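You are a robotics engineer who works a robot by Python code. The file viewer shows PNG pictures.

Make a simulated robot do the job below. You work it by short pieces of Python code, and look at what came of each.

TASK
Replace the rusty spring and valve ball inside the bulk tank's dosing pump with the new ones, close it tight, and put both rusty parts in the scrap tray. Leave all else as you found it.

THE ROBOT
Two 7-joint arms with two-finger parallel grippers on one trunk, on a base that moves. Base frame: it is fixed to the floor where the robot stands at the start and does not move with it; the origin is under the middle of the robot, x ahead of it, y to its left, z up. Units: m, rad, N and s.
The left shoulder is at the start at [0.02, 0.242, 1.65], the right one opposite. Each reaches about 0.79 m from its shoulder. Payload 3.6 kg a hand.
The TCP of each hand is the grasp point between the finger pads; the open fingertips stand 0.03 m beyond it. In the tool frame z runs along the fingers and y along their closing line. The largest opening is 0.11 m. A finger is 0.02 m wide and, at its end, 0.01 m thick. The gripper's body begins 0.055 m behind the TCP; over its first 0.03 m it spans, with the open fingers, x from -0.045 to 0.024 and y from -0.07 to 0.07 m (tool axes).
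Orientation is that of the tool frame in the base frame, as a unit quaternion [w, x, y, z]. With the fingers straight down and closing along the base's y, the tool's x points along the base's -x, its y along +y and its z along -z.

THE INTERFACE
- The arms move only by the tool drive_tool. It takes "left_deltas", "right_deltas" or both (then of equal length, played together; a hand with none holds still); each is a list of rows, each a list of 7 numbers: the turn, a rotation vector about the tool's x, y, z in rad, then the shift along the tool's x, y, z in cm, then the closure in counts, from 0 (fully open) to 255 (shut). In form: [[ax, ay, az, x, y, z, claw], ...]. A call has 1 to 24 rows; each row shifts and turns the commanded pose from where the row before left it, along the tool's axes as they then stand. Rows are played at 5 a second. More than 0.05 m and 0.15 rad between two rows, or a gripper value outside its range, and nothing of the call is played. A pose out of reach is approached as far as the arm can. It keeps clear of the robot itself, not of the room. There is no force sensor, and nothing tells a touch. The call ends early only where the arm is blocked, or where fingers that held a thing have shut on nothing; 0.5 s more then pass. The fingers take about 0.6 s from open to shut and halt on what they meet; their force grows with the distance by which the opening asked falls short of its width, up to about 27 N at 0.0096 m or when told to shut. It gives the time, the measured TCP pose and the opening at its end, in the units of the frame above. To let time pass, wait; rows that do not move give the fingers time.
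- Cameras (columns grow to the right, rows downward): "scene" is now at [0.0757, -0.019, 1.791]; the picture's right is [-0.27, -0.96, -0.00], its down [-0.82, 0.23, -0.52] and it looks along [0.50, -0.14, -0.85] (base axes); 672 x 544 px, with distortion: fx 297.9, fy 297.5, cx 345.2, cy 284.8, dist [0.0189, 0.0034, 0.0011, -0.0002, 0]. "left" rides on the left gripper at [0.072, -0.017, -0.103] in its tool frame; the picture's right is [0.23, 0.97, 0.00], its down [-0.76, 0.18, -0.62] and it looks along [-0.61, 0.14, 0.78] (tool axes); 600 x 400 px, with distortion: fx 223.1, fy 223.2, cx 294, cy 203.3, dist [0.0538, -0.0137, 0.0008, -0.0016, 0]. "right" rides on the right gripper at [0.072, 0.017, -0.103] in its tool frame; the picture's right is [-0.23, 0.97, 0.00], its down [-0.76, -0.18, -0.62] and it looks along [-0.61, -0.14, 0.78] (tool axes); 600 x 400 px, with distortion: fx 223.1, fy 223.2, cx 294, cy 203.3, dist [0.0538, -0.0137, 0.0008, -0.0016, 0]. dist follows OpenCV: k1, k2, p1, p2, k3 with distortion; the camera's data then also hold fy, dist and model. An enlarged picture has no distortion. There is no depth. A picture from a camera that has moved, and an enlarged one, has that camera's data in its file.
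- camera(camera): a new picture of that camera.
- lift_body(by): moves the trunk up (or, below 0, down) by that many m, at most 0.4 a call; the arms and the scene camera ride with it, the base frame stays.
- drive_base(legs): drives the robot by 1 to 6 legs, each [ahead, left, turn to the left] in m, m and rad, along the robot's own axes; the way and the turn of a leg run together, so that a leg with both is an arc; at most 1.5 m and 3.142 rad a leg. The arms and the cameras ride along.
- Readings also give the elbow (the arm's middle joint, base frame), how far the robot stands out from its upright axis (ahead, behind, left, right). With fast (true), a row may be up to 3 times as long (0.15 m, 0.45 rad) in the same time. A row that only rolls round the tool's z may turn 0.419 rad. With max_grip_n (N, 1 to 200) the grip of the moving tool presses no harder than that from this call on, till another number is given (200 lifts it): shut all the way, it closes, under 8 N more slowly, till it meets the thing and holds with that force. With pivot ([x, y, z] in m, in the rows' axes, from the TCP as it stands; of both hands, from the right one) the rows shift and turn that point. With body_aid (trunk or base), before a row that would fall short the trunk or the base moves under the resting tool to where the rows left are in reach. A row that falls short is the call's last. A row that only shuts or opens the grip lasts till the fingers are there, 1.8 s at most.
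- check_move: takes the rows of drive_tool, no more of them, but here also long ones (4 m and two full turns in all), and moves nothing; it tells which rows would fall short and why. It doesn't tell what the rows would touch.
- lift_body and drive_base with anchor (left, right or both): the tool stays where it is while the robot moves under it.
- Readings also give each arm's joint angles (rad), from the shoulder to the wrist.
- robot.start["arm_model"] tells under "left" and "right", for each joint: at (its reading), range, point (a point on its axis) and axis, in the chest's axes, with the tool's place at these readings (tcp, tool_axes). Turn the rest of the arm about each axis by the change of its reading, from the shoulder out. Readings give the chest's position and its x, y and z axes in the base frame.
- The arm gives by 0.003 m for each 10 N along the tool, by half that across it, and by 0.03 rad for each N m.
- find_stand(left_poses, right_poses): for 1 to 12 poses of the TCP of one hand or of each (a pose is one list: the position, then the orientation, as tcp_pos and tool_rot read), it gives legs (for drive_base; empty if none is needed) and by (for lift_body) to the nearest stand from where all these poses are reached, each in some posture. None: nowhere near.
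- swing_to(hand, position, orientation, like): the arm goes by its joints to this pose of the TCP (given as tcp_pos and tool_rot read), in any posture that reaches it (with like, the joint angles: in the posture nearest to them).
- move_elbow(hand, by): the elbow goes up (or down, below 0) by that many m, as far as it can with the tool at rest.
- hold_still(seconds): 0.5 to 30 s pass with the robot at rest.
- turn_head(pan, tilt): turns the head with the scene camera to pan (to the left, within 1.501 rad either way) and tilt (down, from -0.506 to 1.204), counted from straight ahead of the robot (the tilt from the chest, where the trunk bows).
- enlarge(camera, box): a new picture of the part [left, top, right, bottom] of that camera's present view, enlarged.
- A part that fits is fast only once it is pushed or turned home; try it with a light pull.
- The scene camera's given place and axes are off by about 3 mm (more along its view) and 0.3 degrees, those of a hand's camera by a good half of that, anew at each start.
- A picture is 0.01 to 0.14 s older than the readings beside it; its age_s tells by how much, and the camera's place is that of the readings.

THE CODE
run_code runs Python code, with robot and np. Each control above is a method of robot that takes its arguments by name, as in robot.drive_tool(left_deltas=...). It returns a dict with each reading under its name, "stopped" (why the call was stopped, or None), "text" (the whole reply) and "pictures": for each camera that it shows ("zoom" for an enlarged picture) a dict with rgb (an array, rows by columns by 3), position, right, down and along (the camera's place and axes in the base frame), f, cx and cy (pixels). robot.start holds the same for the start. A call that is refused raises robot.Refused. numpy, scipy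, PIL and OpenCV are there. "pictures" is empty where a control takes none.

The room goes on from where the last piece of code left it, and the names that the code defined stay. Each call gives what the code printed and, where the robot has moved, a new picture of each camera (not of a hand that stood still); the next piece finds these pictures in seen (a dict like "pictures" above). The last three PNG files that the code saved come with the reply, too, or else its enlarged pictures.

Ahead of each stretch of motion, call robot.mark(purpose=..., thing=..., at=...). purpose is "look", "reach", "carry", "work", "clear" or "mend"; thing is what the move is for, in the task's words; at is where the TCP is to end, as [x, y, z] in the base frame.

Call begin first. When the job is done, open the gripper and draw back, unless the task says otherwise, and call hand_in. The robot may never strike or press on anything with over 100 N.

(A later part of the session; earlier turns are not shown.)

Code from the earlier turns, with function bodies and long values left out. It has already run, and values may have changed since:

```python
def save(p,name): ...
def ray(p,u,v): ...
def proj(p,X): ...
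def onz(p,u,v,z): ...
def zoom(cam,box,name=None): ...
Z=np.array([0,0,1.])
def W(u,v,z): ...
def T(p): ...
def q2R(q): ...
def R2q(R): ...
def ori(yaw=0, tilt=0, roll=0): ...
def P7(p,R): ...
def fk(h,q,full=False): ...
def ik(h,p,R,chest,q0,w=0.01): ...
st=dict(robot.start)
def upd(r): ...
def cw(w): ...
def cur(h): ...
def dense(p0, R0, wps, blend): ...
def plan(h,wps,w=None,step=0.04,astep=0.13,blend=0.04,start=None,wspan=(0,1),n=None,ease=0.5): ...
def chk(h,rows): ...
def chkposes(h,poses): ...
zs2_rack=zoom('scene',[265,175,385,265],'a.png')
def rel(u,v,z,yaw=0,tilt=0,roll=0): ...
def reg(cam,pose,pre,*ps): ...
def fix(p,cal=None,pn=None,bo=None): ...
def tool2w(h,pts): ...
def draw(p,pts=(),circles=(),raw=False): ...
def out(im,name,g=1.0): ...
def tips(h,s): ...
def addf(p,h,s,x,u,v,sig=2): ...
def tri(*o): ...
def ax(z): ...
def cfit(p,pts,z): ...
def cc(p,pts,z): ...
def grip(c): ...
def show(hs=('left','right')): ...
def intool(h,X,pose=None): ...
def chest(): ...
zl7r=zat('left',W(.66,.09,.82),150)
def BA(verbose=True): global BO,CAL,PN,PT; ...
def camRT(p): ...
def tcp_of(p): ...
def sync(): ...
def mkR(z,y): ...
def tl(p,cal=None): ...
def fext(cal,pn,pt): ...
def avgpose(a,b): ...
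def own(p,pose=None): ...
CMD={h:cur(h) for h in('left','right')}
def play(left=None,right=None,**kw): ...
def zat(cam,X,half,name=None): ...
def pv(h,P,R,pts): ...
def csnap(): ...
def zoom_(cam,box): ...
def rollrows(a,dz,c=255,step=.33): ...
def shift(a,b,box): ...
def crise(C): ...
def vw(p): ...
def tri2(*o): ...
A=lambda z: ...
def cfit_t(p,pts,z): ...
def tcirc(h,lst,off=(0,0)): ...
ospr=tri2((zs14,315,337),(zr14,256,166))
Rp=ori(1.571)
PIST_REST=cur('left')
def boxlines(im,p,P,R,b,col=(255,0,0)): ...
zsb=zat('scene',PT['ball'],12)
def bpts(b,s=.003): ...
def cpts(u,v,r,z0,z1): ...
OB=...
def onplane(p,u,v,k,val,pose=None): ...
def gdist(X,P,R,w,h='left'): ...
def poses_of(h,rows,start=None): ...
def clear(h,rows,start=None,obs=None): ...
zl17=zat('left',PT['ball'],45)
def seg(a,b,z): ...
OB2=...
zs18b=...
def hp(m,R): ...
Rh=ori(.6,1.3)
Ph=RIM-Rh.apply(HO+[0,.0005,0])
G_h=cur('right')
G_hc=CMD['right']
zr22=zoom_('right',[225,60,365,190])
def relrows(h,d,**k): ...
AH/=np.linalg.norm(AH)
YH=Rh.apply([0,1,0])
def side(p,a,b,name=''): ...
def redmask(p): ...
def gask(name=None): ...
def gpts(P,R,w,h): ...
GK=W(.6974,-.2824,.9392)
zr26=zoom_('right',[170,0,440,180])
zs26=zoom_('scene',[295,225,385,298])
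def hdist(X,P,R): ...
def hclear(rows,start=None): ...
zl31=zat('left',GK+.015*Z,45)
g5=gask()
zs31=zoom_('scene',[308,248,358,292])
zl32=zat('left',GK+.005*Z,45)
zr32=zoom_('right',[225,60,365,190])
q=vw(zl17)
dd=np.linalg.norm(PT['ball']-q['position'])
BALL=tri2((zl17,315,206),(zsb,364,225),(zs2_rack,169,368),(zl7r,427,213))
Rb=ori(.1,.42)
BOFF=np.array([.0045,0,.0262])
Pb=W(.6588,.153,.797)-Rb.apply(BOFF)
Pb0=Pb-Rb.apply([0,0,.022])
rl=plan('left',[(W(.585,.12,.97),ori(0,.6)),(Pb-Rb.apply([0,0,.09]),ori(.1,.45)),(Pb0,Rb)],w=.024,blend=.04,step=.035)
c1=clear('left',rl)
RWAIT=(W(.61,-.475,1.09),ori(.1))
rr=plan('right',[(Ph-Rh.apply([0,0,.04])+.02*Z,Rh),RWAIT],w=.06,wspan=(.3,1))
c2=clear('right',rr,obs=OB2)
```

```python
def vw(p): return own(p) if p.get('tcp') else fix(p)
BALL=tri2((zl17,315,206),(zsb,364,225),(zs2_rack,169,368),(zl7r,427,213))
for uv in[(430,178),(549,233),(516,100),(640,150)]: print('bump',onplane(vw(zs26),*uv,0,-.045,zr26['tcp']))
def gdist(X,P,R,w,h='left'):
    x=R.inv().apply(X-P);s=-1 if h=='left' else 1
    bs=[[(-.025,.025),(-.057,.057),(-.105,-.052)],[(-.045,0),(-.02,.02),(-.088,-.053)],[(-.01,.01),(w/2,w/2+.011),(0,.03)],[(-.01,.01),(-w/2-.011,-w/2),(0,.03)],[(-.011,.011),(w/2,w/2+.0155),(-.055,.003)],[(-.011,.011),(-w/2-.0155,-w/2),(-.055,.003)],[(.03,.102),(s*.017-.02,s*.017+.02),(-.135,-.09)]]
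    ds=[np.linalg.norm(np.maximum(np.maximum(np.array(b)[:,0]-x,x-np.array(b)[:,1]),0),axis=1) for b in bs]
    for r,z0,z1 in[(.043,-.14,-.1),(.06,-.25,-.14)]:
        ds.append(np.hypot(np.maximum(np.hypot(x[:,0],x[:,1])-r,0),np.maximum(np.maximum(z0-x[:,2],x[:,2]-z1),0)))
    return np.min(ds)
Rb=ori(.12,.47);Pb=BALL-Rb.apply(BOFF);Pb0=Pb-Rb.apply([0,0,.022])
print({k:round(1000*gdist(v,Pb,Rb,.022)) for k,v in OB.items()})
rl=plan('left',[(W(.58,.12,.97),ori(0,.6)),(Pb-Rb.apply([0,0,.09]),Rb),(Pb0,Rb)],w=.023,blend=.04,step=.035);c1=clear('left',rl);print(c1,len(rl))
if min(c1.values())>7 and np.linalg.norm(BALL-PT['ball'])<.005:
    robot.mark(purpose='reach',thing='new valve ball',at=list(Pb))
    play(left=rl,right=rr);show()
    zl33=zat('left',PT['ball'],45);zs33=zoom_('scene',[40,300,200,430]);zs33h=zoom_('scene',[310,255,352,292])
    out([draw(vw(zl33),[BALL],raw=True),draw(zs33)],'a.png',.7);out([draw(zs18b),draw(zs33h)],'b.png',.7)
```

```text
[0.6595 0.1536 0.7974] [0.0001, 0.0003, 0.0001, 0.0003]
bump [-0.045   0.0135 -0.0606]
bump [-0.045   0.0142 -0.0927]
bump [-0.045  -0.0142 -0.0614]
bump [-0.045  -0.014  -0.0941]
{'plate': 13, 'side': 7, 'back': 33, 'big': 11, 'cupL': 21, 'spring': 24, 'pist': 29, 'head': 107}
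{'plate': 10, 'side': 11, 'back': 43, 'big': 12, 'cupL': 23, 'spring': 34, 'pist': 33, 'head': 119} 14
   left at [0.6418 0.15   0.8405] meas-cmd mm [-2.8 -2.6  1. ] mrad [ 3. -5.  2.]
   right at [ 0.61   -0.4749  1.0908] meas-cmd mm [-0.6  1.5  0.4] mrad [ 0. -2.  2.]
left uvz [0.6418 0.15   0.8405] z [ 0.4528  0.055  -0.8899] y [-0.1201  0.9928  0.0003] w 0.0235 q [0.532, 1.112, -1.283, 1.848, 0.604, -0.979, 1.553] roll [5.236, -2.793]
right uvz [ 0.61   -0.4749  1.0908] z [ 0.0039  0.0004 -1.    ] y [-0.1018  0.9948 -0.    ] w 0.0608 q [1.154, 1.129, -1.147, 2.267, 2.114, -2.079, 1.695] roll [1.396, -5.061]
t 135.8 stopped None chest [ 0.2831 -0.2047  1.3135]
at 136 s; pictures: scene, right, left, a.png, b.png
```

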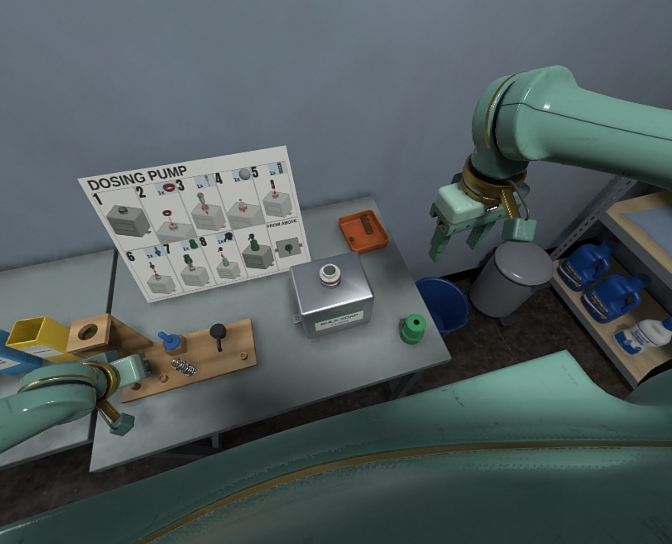

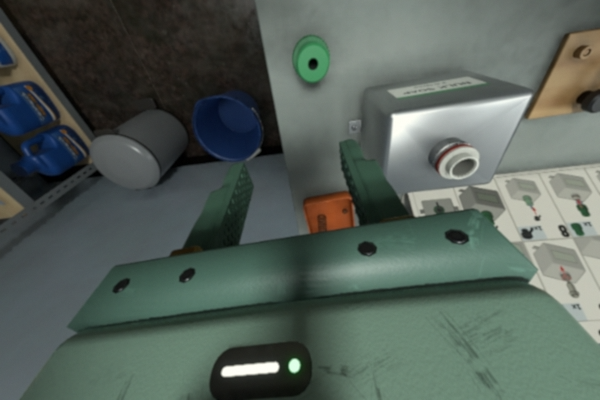

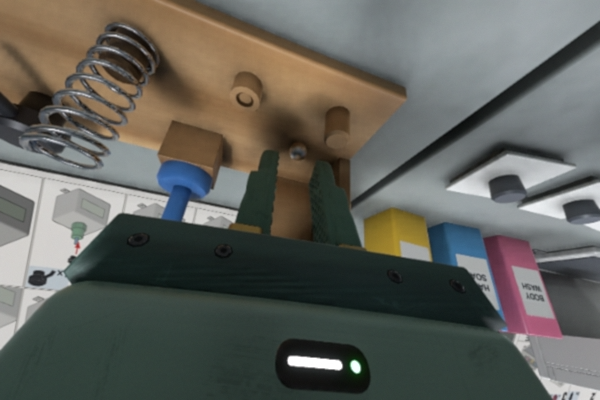

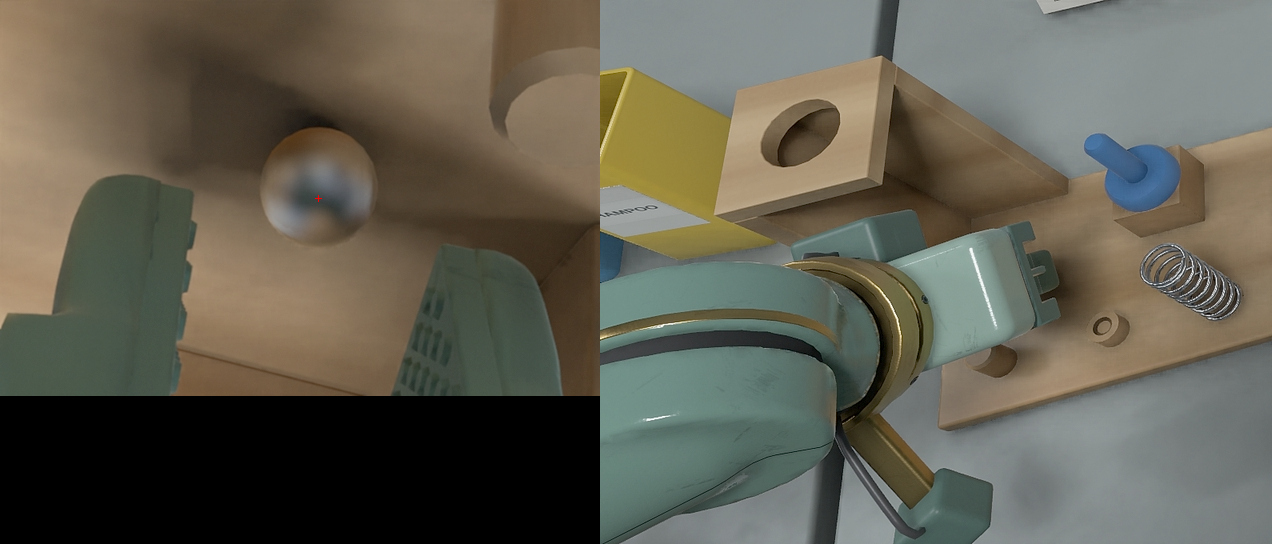

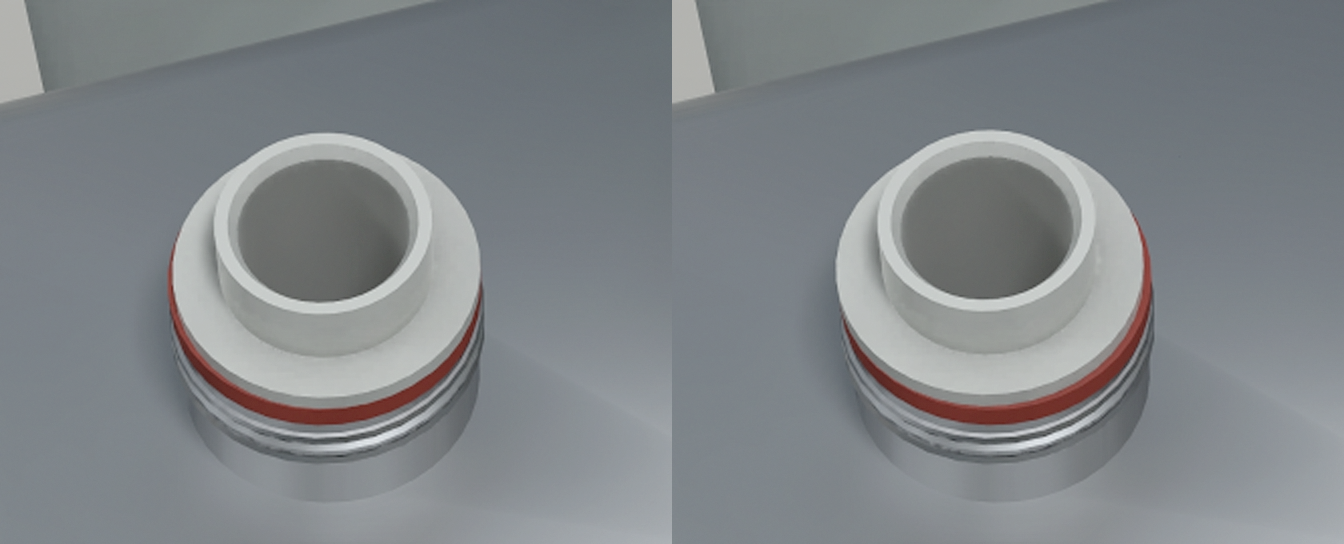

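```python
o,d=ray(vw(zl33),319,186);B2=o+d*((BALL-o)@d);q=vw(zl33);ang=np.arccos(ray(q,261,186)[1]@ray(q,377,186)[1]);print(T(B2),'dia',ang*np.linalg.norm(B2-o),np.arccos(ray(q,319,127)[1]@ray(q,319,245)[1])*np.linalg.norm(B2-o))
Pb=B2-Rb.apply(BOFF)+.0003*Z
play(left=plan('left',[(Pb,Rb)],step=.009));show('left')
print('ball in tool',intool('left',B2),'corner z',tool2w('left',[.0096,0,.0297])[0,2])
zl34=zoom_('left',[252,135,342,195]);out(draw(vw(zl34),[B2,tool2w('left',BOFF)[0]],raw=True),'a.png',.6)
```

```text
[0.6588 0.1534 0.7964] dia 0.012724559865938692 0.01261177159748347
   left at [0.652  0.1529 0.8224] meas-cmd mm [-1.7 -2.1  1.3] mrad [-3.  2.  3.]
left uvz [0.652  0.1529 0.8224] z [ 0.4431  0.0494 -0.8951] y [-0.1207  0.9927 -0.0049] w 0.0235 q [0.539, 1.063, -1.288, 1.752, 0.614, -0.927, 1.501] roll [5.236, -2.793]
t 136.8 stopped None chest [ 0.2832 -0.2047  1.3135]
ball in tool [ 0.0055 -0.0002  0.0263] corner z 0.7915160722576329
at 137 s; pictures: scene, left, a.png
```

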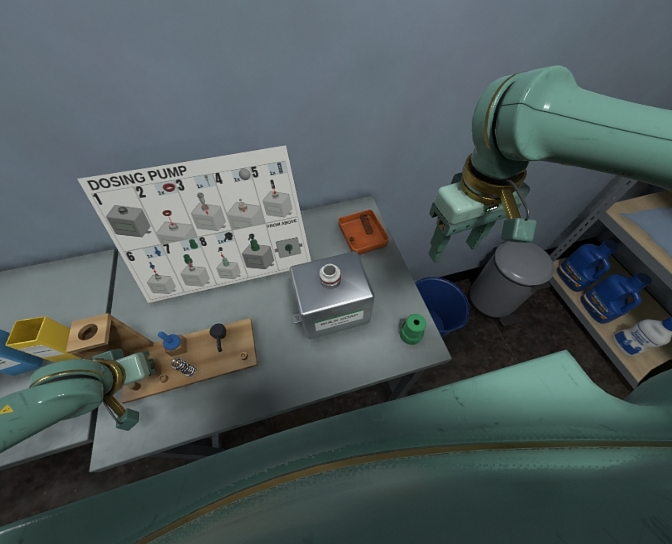

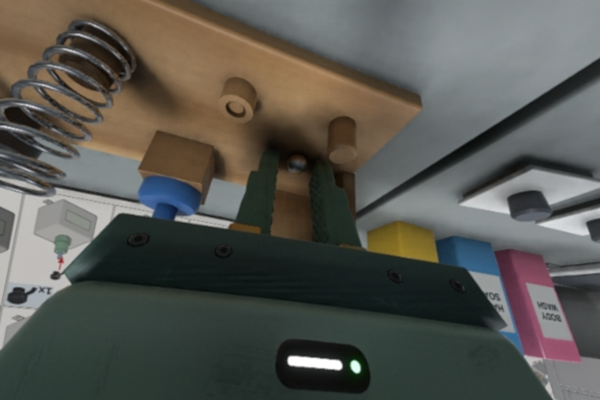

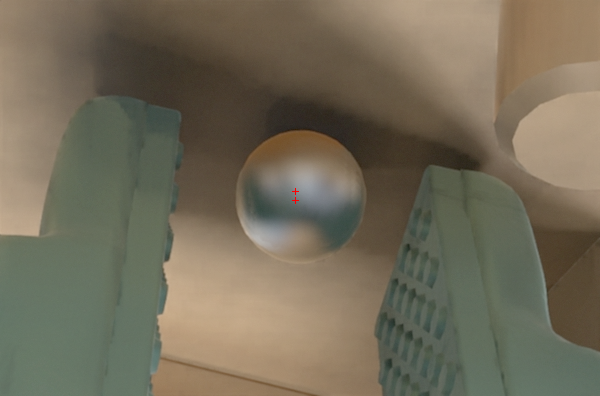

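```python
play(left=relrows('left',-.0008*Z+Rb.apply([0,.0004,0]),w=.02)+grip(255),max_grip_n=10);show('left')
zl35=zoom_('left',[252,135,342,195])
if .0105<st['left_gripper_width']<.0145:
    robot.mark(purpose='carry',thing='new valve ball',at=list(W(.69,-.281,.987)))
    play(left=relrows('left',-Rb.apply([0,0,.02]),step=.01));show('left')
zl36=zoom_('left',[252,135,342,195]);out([draw(zl35),draw(zl36)],'a.png',.6)
```

```text
left at [0.6518 0.1533 0.8222] meas-cmd mm [-1.8 -2.1  1.9] mrad [-2. -1.  3.]
left uvz [0.6518 0.1533 0.8222] z [ 0.446   0.0501 -0.8936] y [-0.1206  0.9927 -0.0045] w 0.0117 q [0.536, 1.065, -1.286, 1.751, 0.607, -0.918, 1.501] roll [5.236, -2.793]
t 138.3 stopped None chest [ 0.2832 -0.2048  1.3135]
   left at [0.6413 0.1517 0.8392] meas-cmd mm [-3.4 -2.6  1.1] mrad [-3.  0.  2.]
left uvz [0.6413 0.1517 0.8392] z [ 0.4449  0.049  -0.8943] y [-0.1196  0.9928 -0.005 ] w 0.0117 q [0.527, 1.115, -1.274, 1.843, 0.62, -0.965, 1.534] roll [5.236, -2.793]
t 139.3 stopped None chest [ 0.2832 -0.2048  1.3135]
at 139 s; pictures: scene, left, a.png
```

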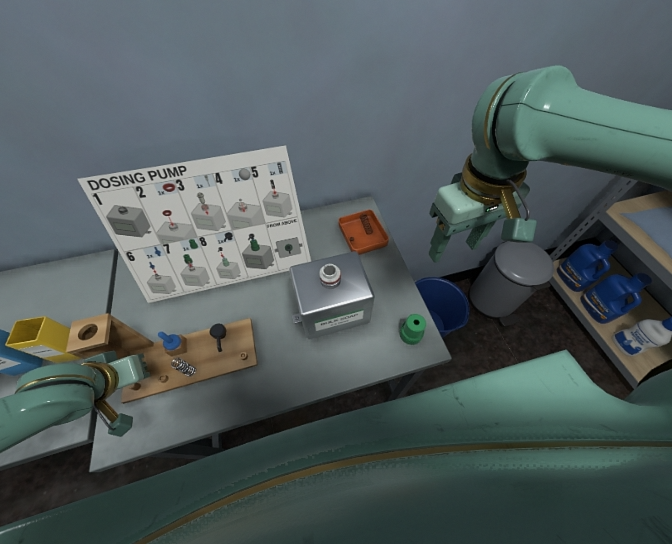

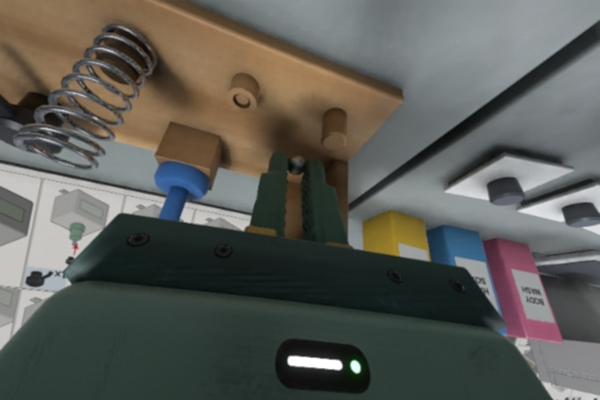

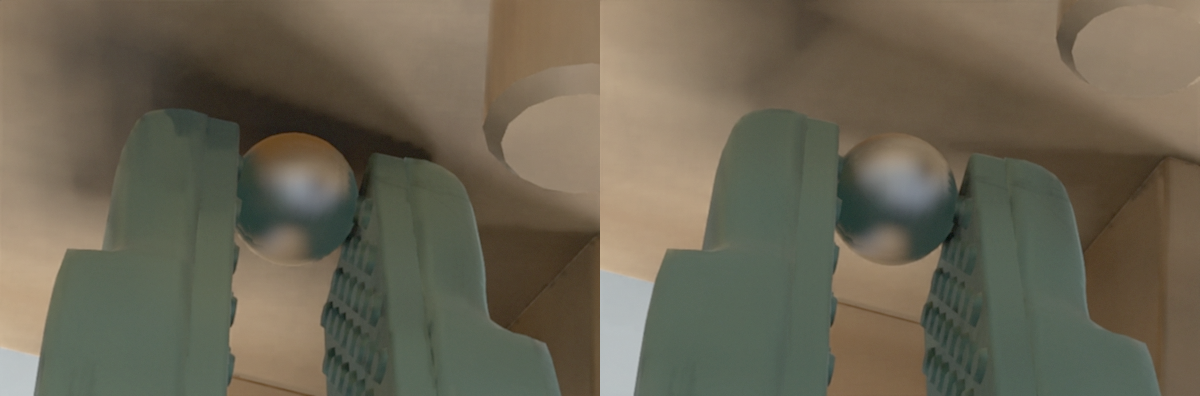

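```python
RIM2=W(.6976,-.2815,.955);Rd=ori(0,.05);Pd=RIM2+.0065*Z-Rd.apply(BOFF)
rl=plan('left',[(Pb-Rb.apply([0,0,.10])+W(-.004,0,0),Rb),(W(.58,.10,1.0),ori(0,.42)),(Pd+W(-.01,.03,.055),Rd),(Pd+.012*Z,Rd)],blend=.045,step=.035);c1=clear('left',rl);c2=clear('left',rl,obs=OB2);print(c1,c2,len(rl))
t=robot.check_move(left_deltas=rl[:24])['text'];print(t)
if min(c1.values())>7 and t.startswith('every'):
    play(left=rl);show('left')
    zl37=zoom_('left',[235,105,355,195]);zr37=zat('right',RIM2+.01*Z,50)
    cs=[(RIM2,.0148),(RIM2,.0125)];bp=[tool2w('left',BOFF)[0]];print(T(bp[0]))
    out([draw(vw(zl37),bp,cs,raw=True),draw(vw(zr37),bp,cs,raw=True)],'a.png',.6)
```

```text
{'plate': 11, 'side': 15, 'back': 48, 'big': 10, 'cupL': 29, 'spring': 36, 'pist': 45, 'head': 121} {'tank': 52, 'tray': 223, 'collar': 199, 'table': 189, 'neck': 24, 'card': 105} 22
every row is in reach
   left at [ 0.7018 -0.2821  1.0006] meas-cmd mm [-1.4 -2.7  3. ] mrad [0. 1. 1.]
left uvz [ 0.7018 -0.2821  1.0006] z [ 0.0487  0.003  -0.9988] y [0.0013 1.     0.0031] w 0.0117 q [1.143, -0.091, -1.318, 1.255, 1.656, -2.047, 1.929] roll [4.887, -1.047]
t 144.3 stopped None chest [ 0.2834 -0.2047  1.3132]
[ 0.6986 -0.282   0.9742]
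at 144 s; pictures: scene, left, a.png
```

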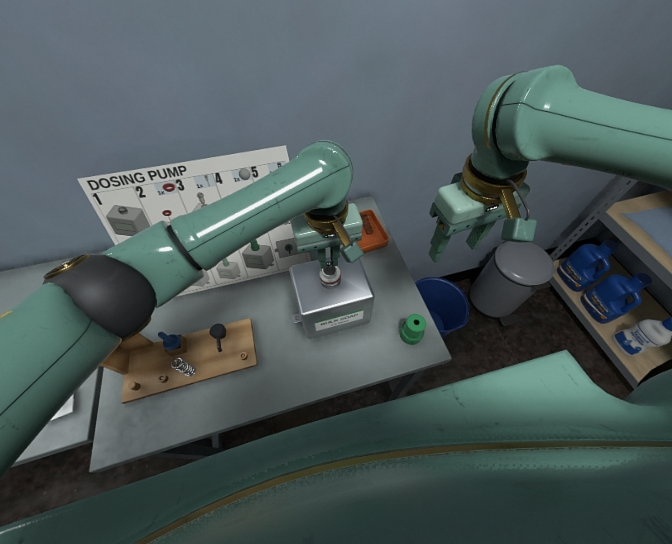

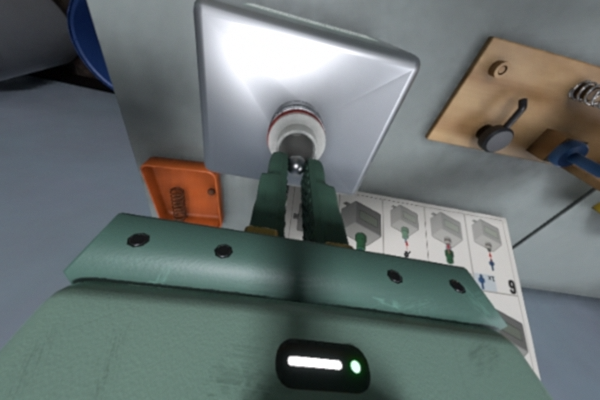

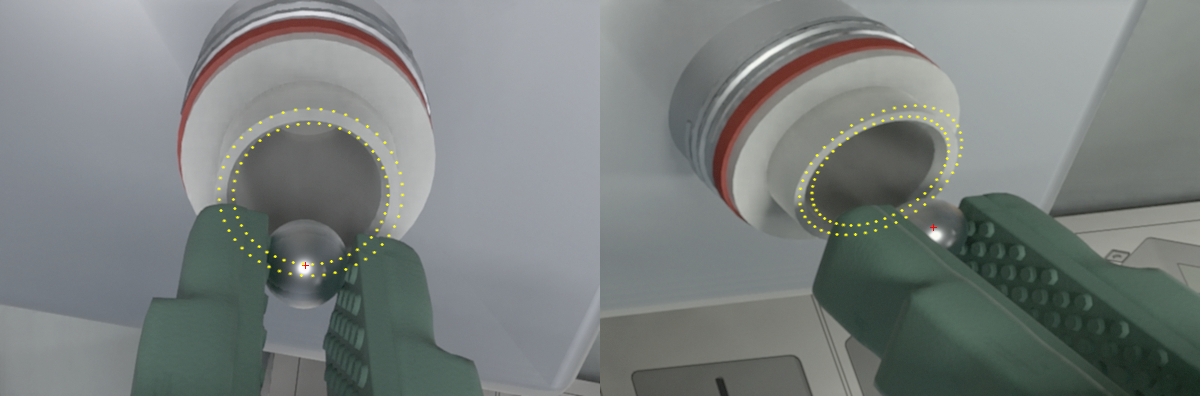

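```python
play(left=plan('left',[(Pd,Rd)],step=.008)+grip(cw(.024)));show('left')
robot.mark(purpose='reach',thing='new spring',at=list(W(.6256,.056,.875)))
play(left=plan('left',[(Pd+.02*Z,Rd),(W(.728,-.262,1.06),ori())],w=.036,step=.03,blend=.01));show('left')
zl38=zat('left',RIM2-.02*Z,35);zs38=zat('scene',W(.6256,.056,.83),22);zl38s=zat('left',W(.6256,.056,.83),45)
out(draw(zl38),'a.png',.6);out([draw(zs38,[PT['spring']]),draw(vw(zl38s),[PT['spring']],raw=True)],'b.png',.7)
```

```text
left at [ 0.7008 -0.2818  0.9874] meas-cmd mm [-1.4 -3.   2.5] mrad [5. 3. 0.]
left uvz [ 0.7008 -0.2818  0.9874] z [ 0.0483  0.0044 -0.9988] y [0.0004 1.     0.0044] w 0.0236 q [1.121, -0.094, -1.325, 1.236, 1.616, -2.014, 1.899] roll [4.887, -1.047]
t 145.1 stopped None chest [ 0.2835 -0.205   1.3132]
   left at [ 0.7278 -0.2607  1.06  ] meas-cmd mm [-1.4 -2.   2.5] mrad [2. 0. 1.]
left uvz [ 0.7278 -0.2607  1.06  ] z [ 0.003  -0.0028 -1.    ] y [-0.0004  1.     -0.0028] w 0.0357 q [1.26, -0.058, -1.237, 1.234, 1.866, -2.189, 1.95] roll [5.061, -1.745]
t 146.4 stopped None chest [ 0.2833 -0.2059  1.3126]
at 146 s; pictures: scene, left, a.png, b.png
```

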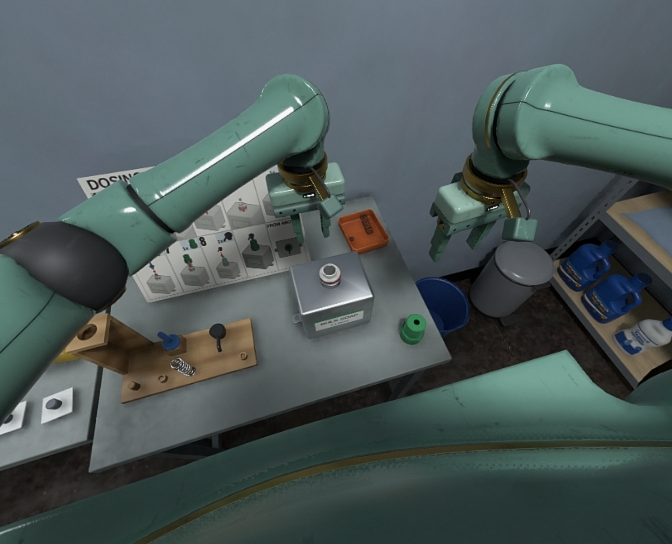

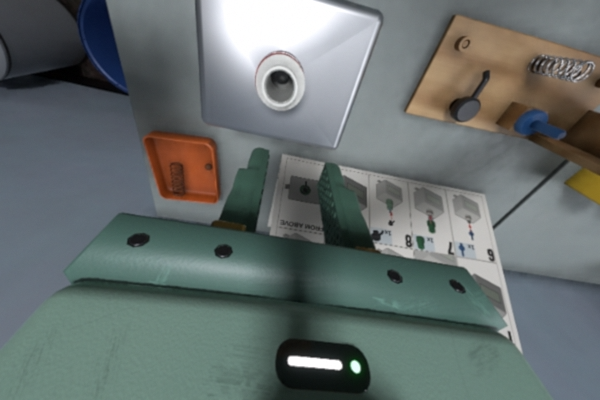

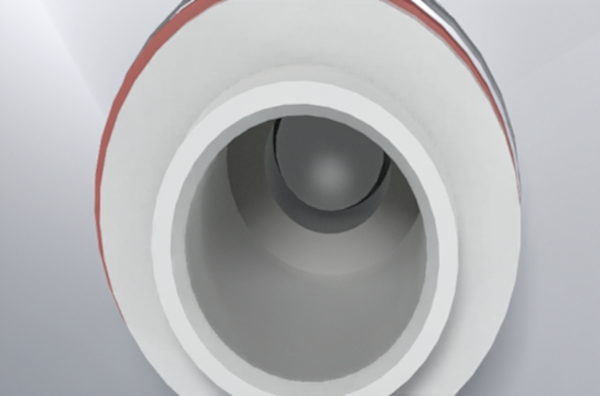

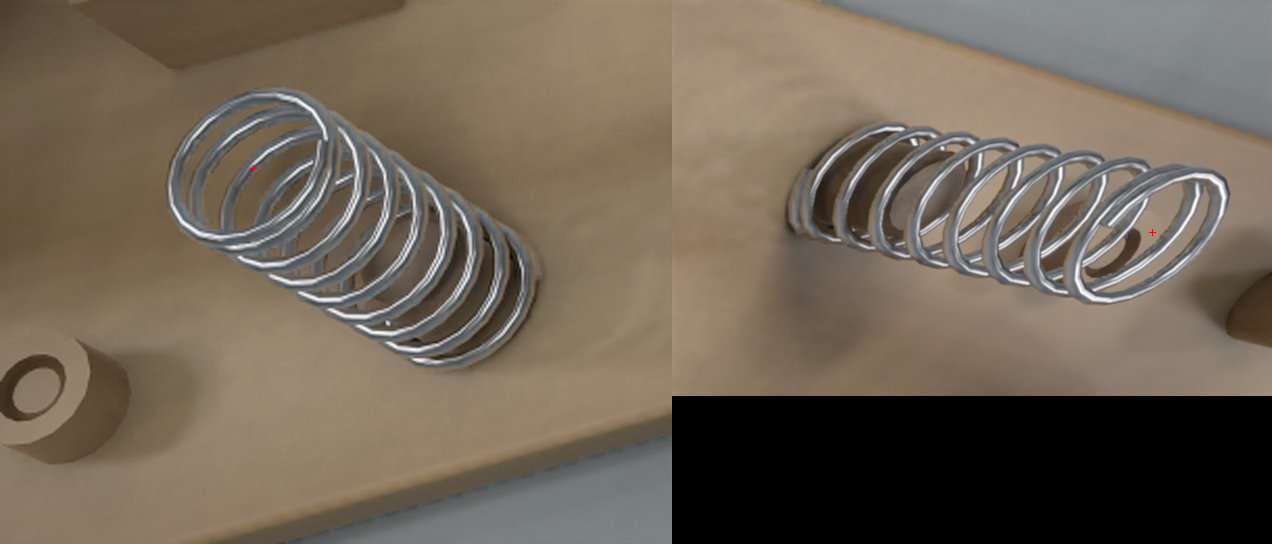

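```python
SP=W(.6256,.056,.873)
rl=plan('left',[(W(.64,.02,1.02),ori()),(SP+.06*Z,ori()),(SP+.02*Z,ori())],w=.036,blend=.05);print(clear('left',rl),clear('left',rl,obs=OB2))
play(left=rl);show('left')
zl39=zoom_('left',[235,100,355,190]);cs=[(PT['spring'],.0098),(W(.6256,.056,.7915),.0098)]
out(draw(vw(zl39),[],cs,raw=True),'a.png',.7)
```

```text
{'plate': 24, 'side': 75, 'back': 64, 'big': 89, 'cupL': 63, 'spring': 7, 'pist': 43, 'head': 55} {'tank': 100, 'tray': 261, 'collar': 254, 'table': 235, 'neck': 80, 'card': 80}
   left at [0.6256 0.0557 0.8919] meas-cmd mm [-1.7 -2.1  2. ] mrad [-1. -4.  1.]
left uvz [0.6256 0.0557 0.8919] z [ 0.0041 -0.0034 -1.    ] y [ 0.0001  1.     -0.0034] w 0.0357 q [0.613, 0.876, -1.056, 1.894, 1.438, -1.74, 1.421] roll [4.363, -1.571]
t 149.6 stopped None chest [ 0.2841 -0.2052  1.3131]
at 150 s; pictures: scene, left, a.png
```

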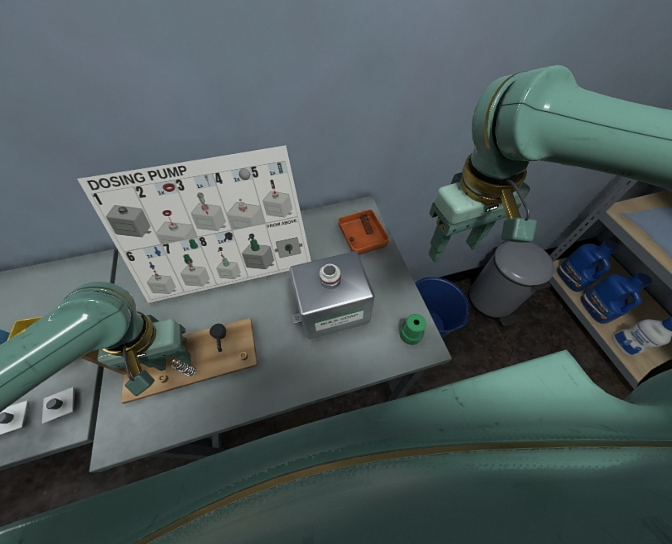

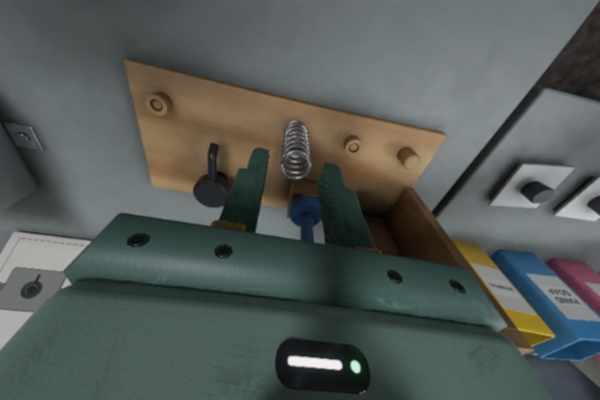

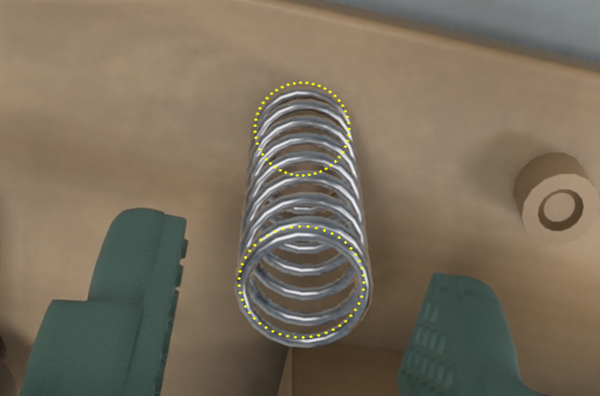

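```python
SP=W(.6263,.0562,.8728)
play(left=plan('left',[(SP,ori())],w=.031,step=.012)+grip(255),max_grip_n=12);show('left');G_sp=cur('left')
zl40=zoom_('left',[235,105,355,195])
if .019<st['left_gripper_width']<.024:
    robot.mark(purpose='carry',thing='new spring',at=list(W(.6976,-.2815,.989)))
    play(left=relrows('left',.035*Z,step=.012));show('left')
zl41=zoom_('left',[235,105,355,195]);out([draw(zl40),draw(zl41)],'a.png',.7)
```

```text
left at [0.6271 0.0557 0.8721] meas-cmd mm [-0.8 -2.7  1.4] mrad [-1.  1.  1.]
left uvz [0.6271 0.0557 0.8721] z [-0.0045  0.0002 -1.    ] y [0.0001 1.     0.0002] w 0.0216 q [0.593, 0.848, -1.061, 1.836, 1.4, -1.702, 1.379] roll [4.363, -1.571]
t 151.5 stopped None chest [ 0.284  -0.2052  1.3131]
   left at [0.6257 0.0564 0.9093] meas-cmd mm [-2.2 -1.9  3.5] mrad [-2.  1. -0.]
left uvz [0.6257 0.0564 0.9093] z [-0.0048 -0.0004 -1.    ] y [ 0.001   1.     -0.0004] w 0.0215 q [0.648, 0.897, -1.054, 1.932, 1.501, -1.792, 1.459] roll [4.363, -1.571]
t 152.7 stopped None chest [ 0.2841 -0.2052  1.3131]
at 153 s; pictures: scene, left, a.png
```

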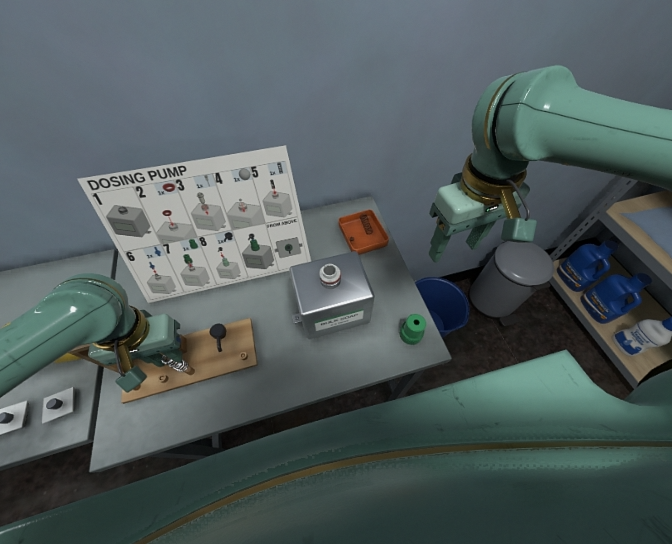

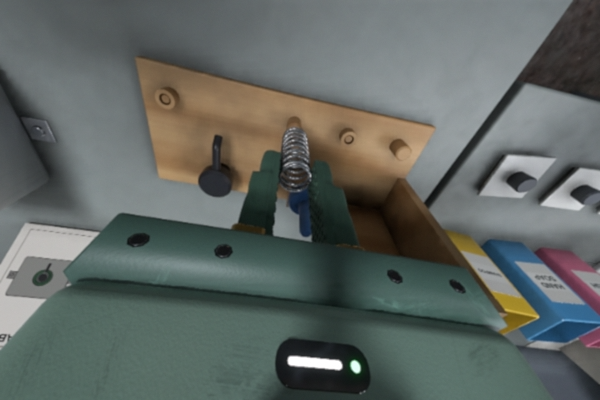

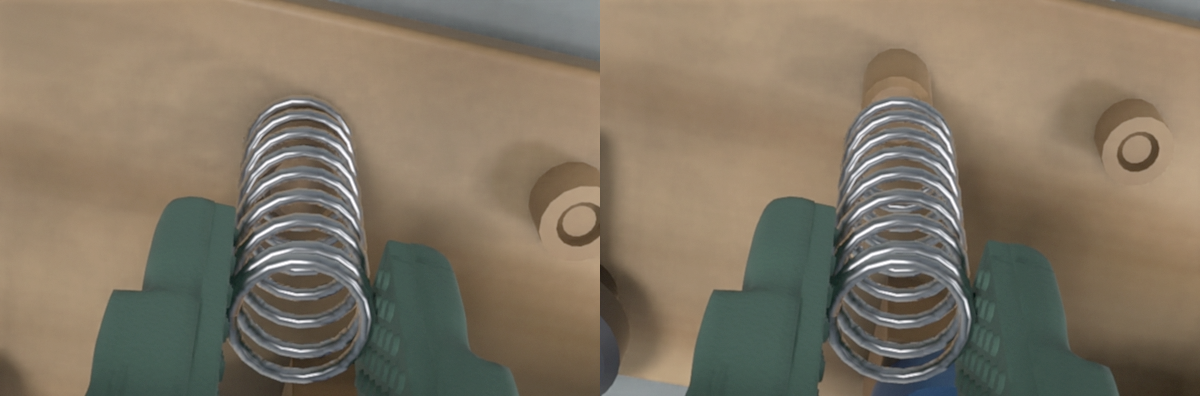

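```python
rl=plan('left',[(W(.63,.03,1.04),ori()),(W(.695,-.265,1.075),ori()),(W(.6976,-.2815,1.0455),ori())],blend=.06,step=.036)
print(min((P+R.apply([0,0,.083]))[2] for P,R,w in poses_of('left',rl) if T(P)[1]<-.17))
play(left=rl);show('left')
def sview():
    a=zoom_('left',[245,95,345,195]);b=zat('right',RIM2+.02*Z,55);c=zoom_('scene',[303,240,357,290])
    cs=[(RIM2,.0148)]+tcirc('left',[(.0812,.0098)])
    out([draw(vw(a),[],cs,raw=True),draw(vw(b),[],cs,raw=True)],'a.png',.7);out(draw(vw(c),[],cs,raw=True),'b.png',.7);return a,b,c
sv1=sview()
```

```text
0.9625000000000001
   left at [ 0.6991 -0.2829  1.0439] meas-cmd mm [-0.6 -3.1  2.5] mrad [ 2. -1.  1.]
left uvz [ 0.6991 -0.2829  1.0439] z [ 0.0014  0.0034 -1.    ] y [-0.0012  1.      0.0034] w 0.0215 q [1.216, -0.093, -1.278, 1.281, 1.836, -2.176, 2.025] roll [5.061, -1.047]
t 156.3 stopped None chest [ 0.2841 -0.2053  1.3131]
at 156 s; pictures: scene, left, a.png, b.png
```

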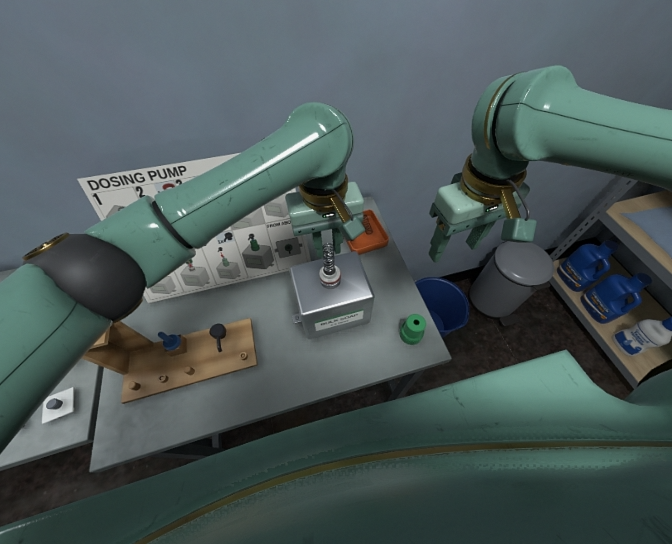

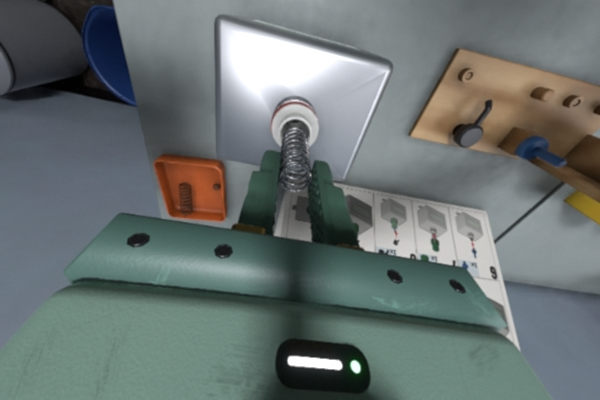

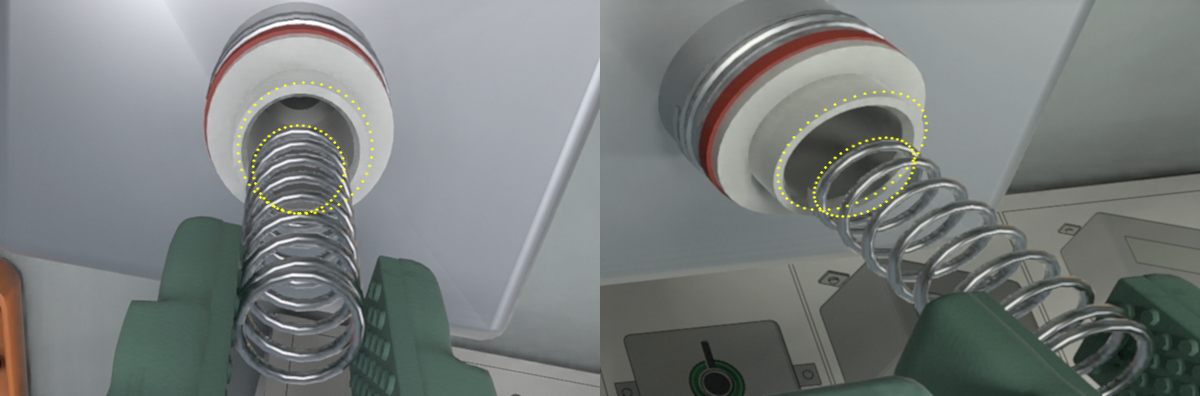

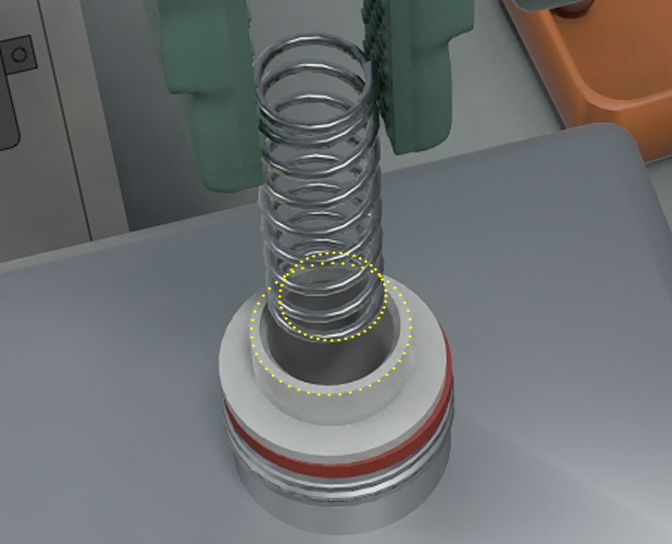

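```python
P,R=CMD['left'];d=W(-.0019,.0003,0)
play(left=plan('left',[(P+d-.004*Z,R),(P+d-.014*Z,R)],start=(P,R),step=.004,blend=.001));show('left')
sv2=sview()
```

```text
left at [ 0.6976 -0.2824  1.0299] meas-cmd mm [-0.3 -2.9  2.5] mrad [2. 0. 0.]
left uvz [ 0.6976 -0.2824  1.0299] z [ 0.0004  0.0034 -1.    ] y [-0.0007  1.      0.0034] w 0.0215 q [1.189, -0.096, -1.283, 1.271, 1.792, -2.149, 1.998] roll [5.061, -1.047]
t 157.8 stopped None chest [ 0.2841 -0.2054  1.3131]
at 158 s; pictures: scene, left, a.png, b.png
```

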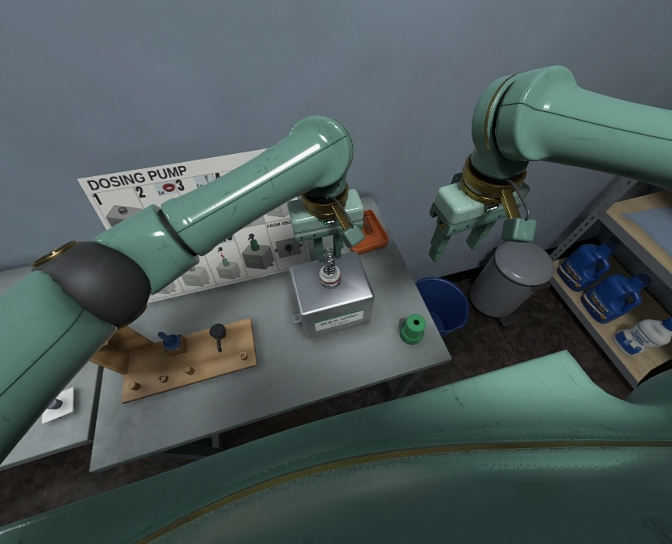

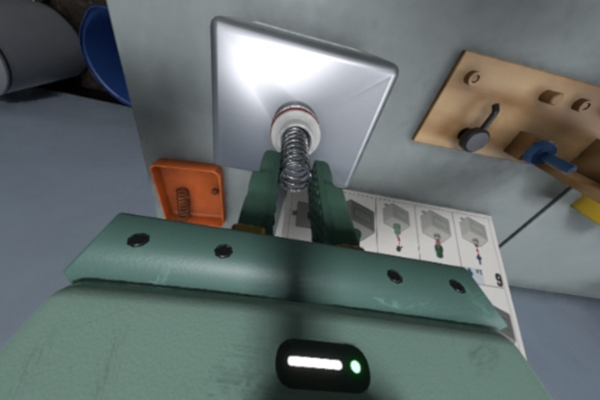

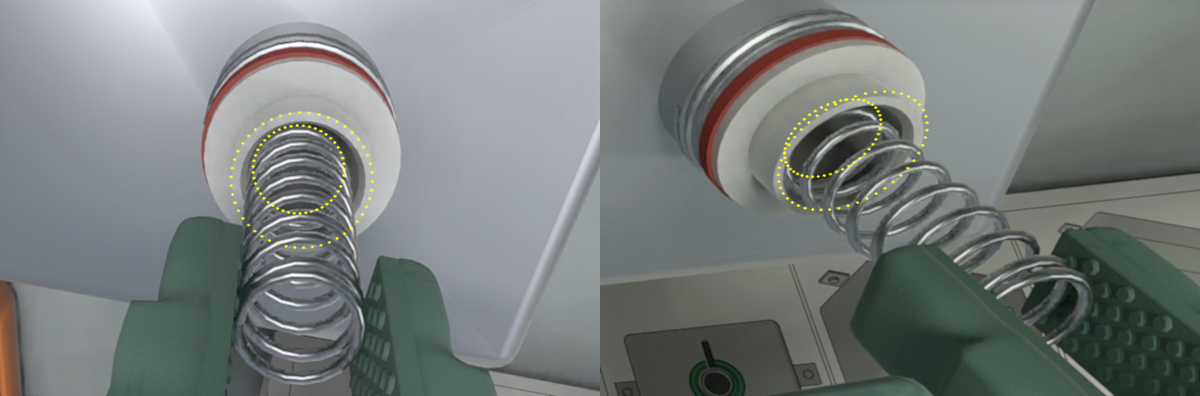

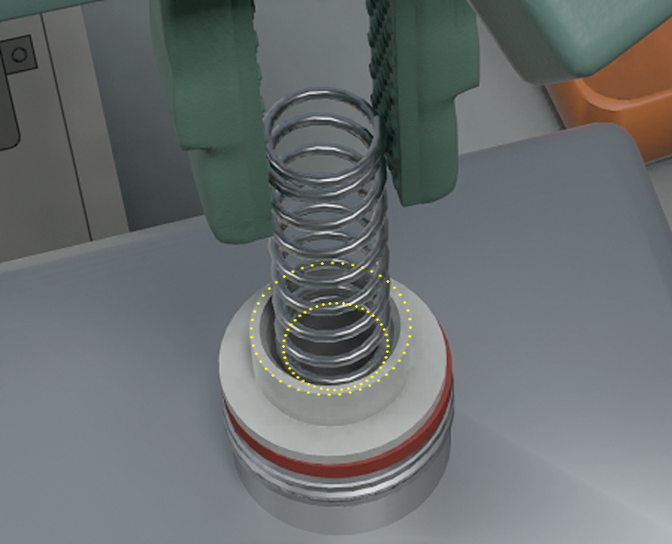

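```python
play(left=relrows('left',W(0,.0004,-.042),step=.011));show('left')
play(left=grip(cw(.036)))
robot.mark(purpose='reach',thing='pump piston',at=list(PIST_REST[0]))
rl=plan('left',[(W(.697,-.28,1.05),ori()),(W(.68,.0,1.04),ori(1.25)),(W(.6905,.076,.985),Rp),(W(.6907,.0828,.918),Rp)],w=.028,wspan=(.3,1),blend=.035);c1=clear('left',rl);print(c1,len(rl))
if min(c1.values())>6:
    play(left=rl);show('left')
zr42=zat('right',RIM2+.01*Z,45);zs42=zoom_('scene',[310,252,352,289]);zl42=zoom_('left',[245,105,345,195]);zs42p=zat('scene',PT['hole']+.03*Z,32)
out([draw(zs42,[ospr]),draw(vw(zr42),[ospr],raw=True)],'a.png',.7);out([draw(zs42p),draw(zl42)],'b.png',.7)
```

```text
left at [ 0.6972 -0.2807  0.9875] meas-cmd mm [-0.6 -1.5  2.1] mrad [ 2. -0. -1.]
left uvz [ 0.6972 -0.2807  0.9875] z [ 0.001   0.0035 -1.    ] y [0.0005 1.     0.0035] w 0.0215 q [1.112, -0.099, -1.3, 1.22, 1.662, -2.049, 1.902] roll [4.887, -1.047]
t 159.3 stopped None chest [ 0.2841 -0.2053  1.3132]
   left at [ 0.6971 -0.2819  0.9878] meas-cmd mm [-0.8 -2.7  2.4] mrad [ 2. -0.  1.]
{'plate': 23, 'side': 67, 'back': 32, 'big': 108, 'cupL': 93, 'spring': 43, 'pist': 14, 'head': 96} 20
   left at [0.6909 0.0825 0.9162] meas-cmd mm [-0.8 -2.9  1.4] mrad [ 1. -2. -0.]
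left uvz [0.6909 0.0825 0.9162] z [ 0.0025 -0.0011 -1.    ] y [-1.      0.0006 -0.0025] w 0.0274 q [0.908, 0.88, -1.239, 1.691, 1.597, -1.656, 2.843] roll [5.76, -0.175]
t 164.3 stopped None chest [ 0.2833 -0.205   1.3119]
at 164 s; pictures: scene, left, a.png, b.png
```

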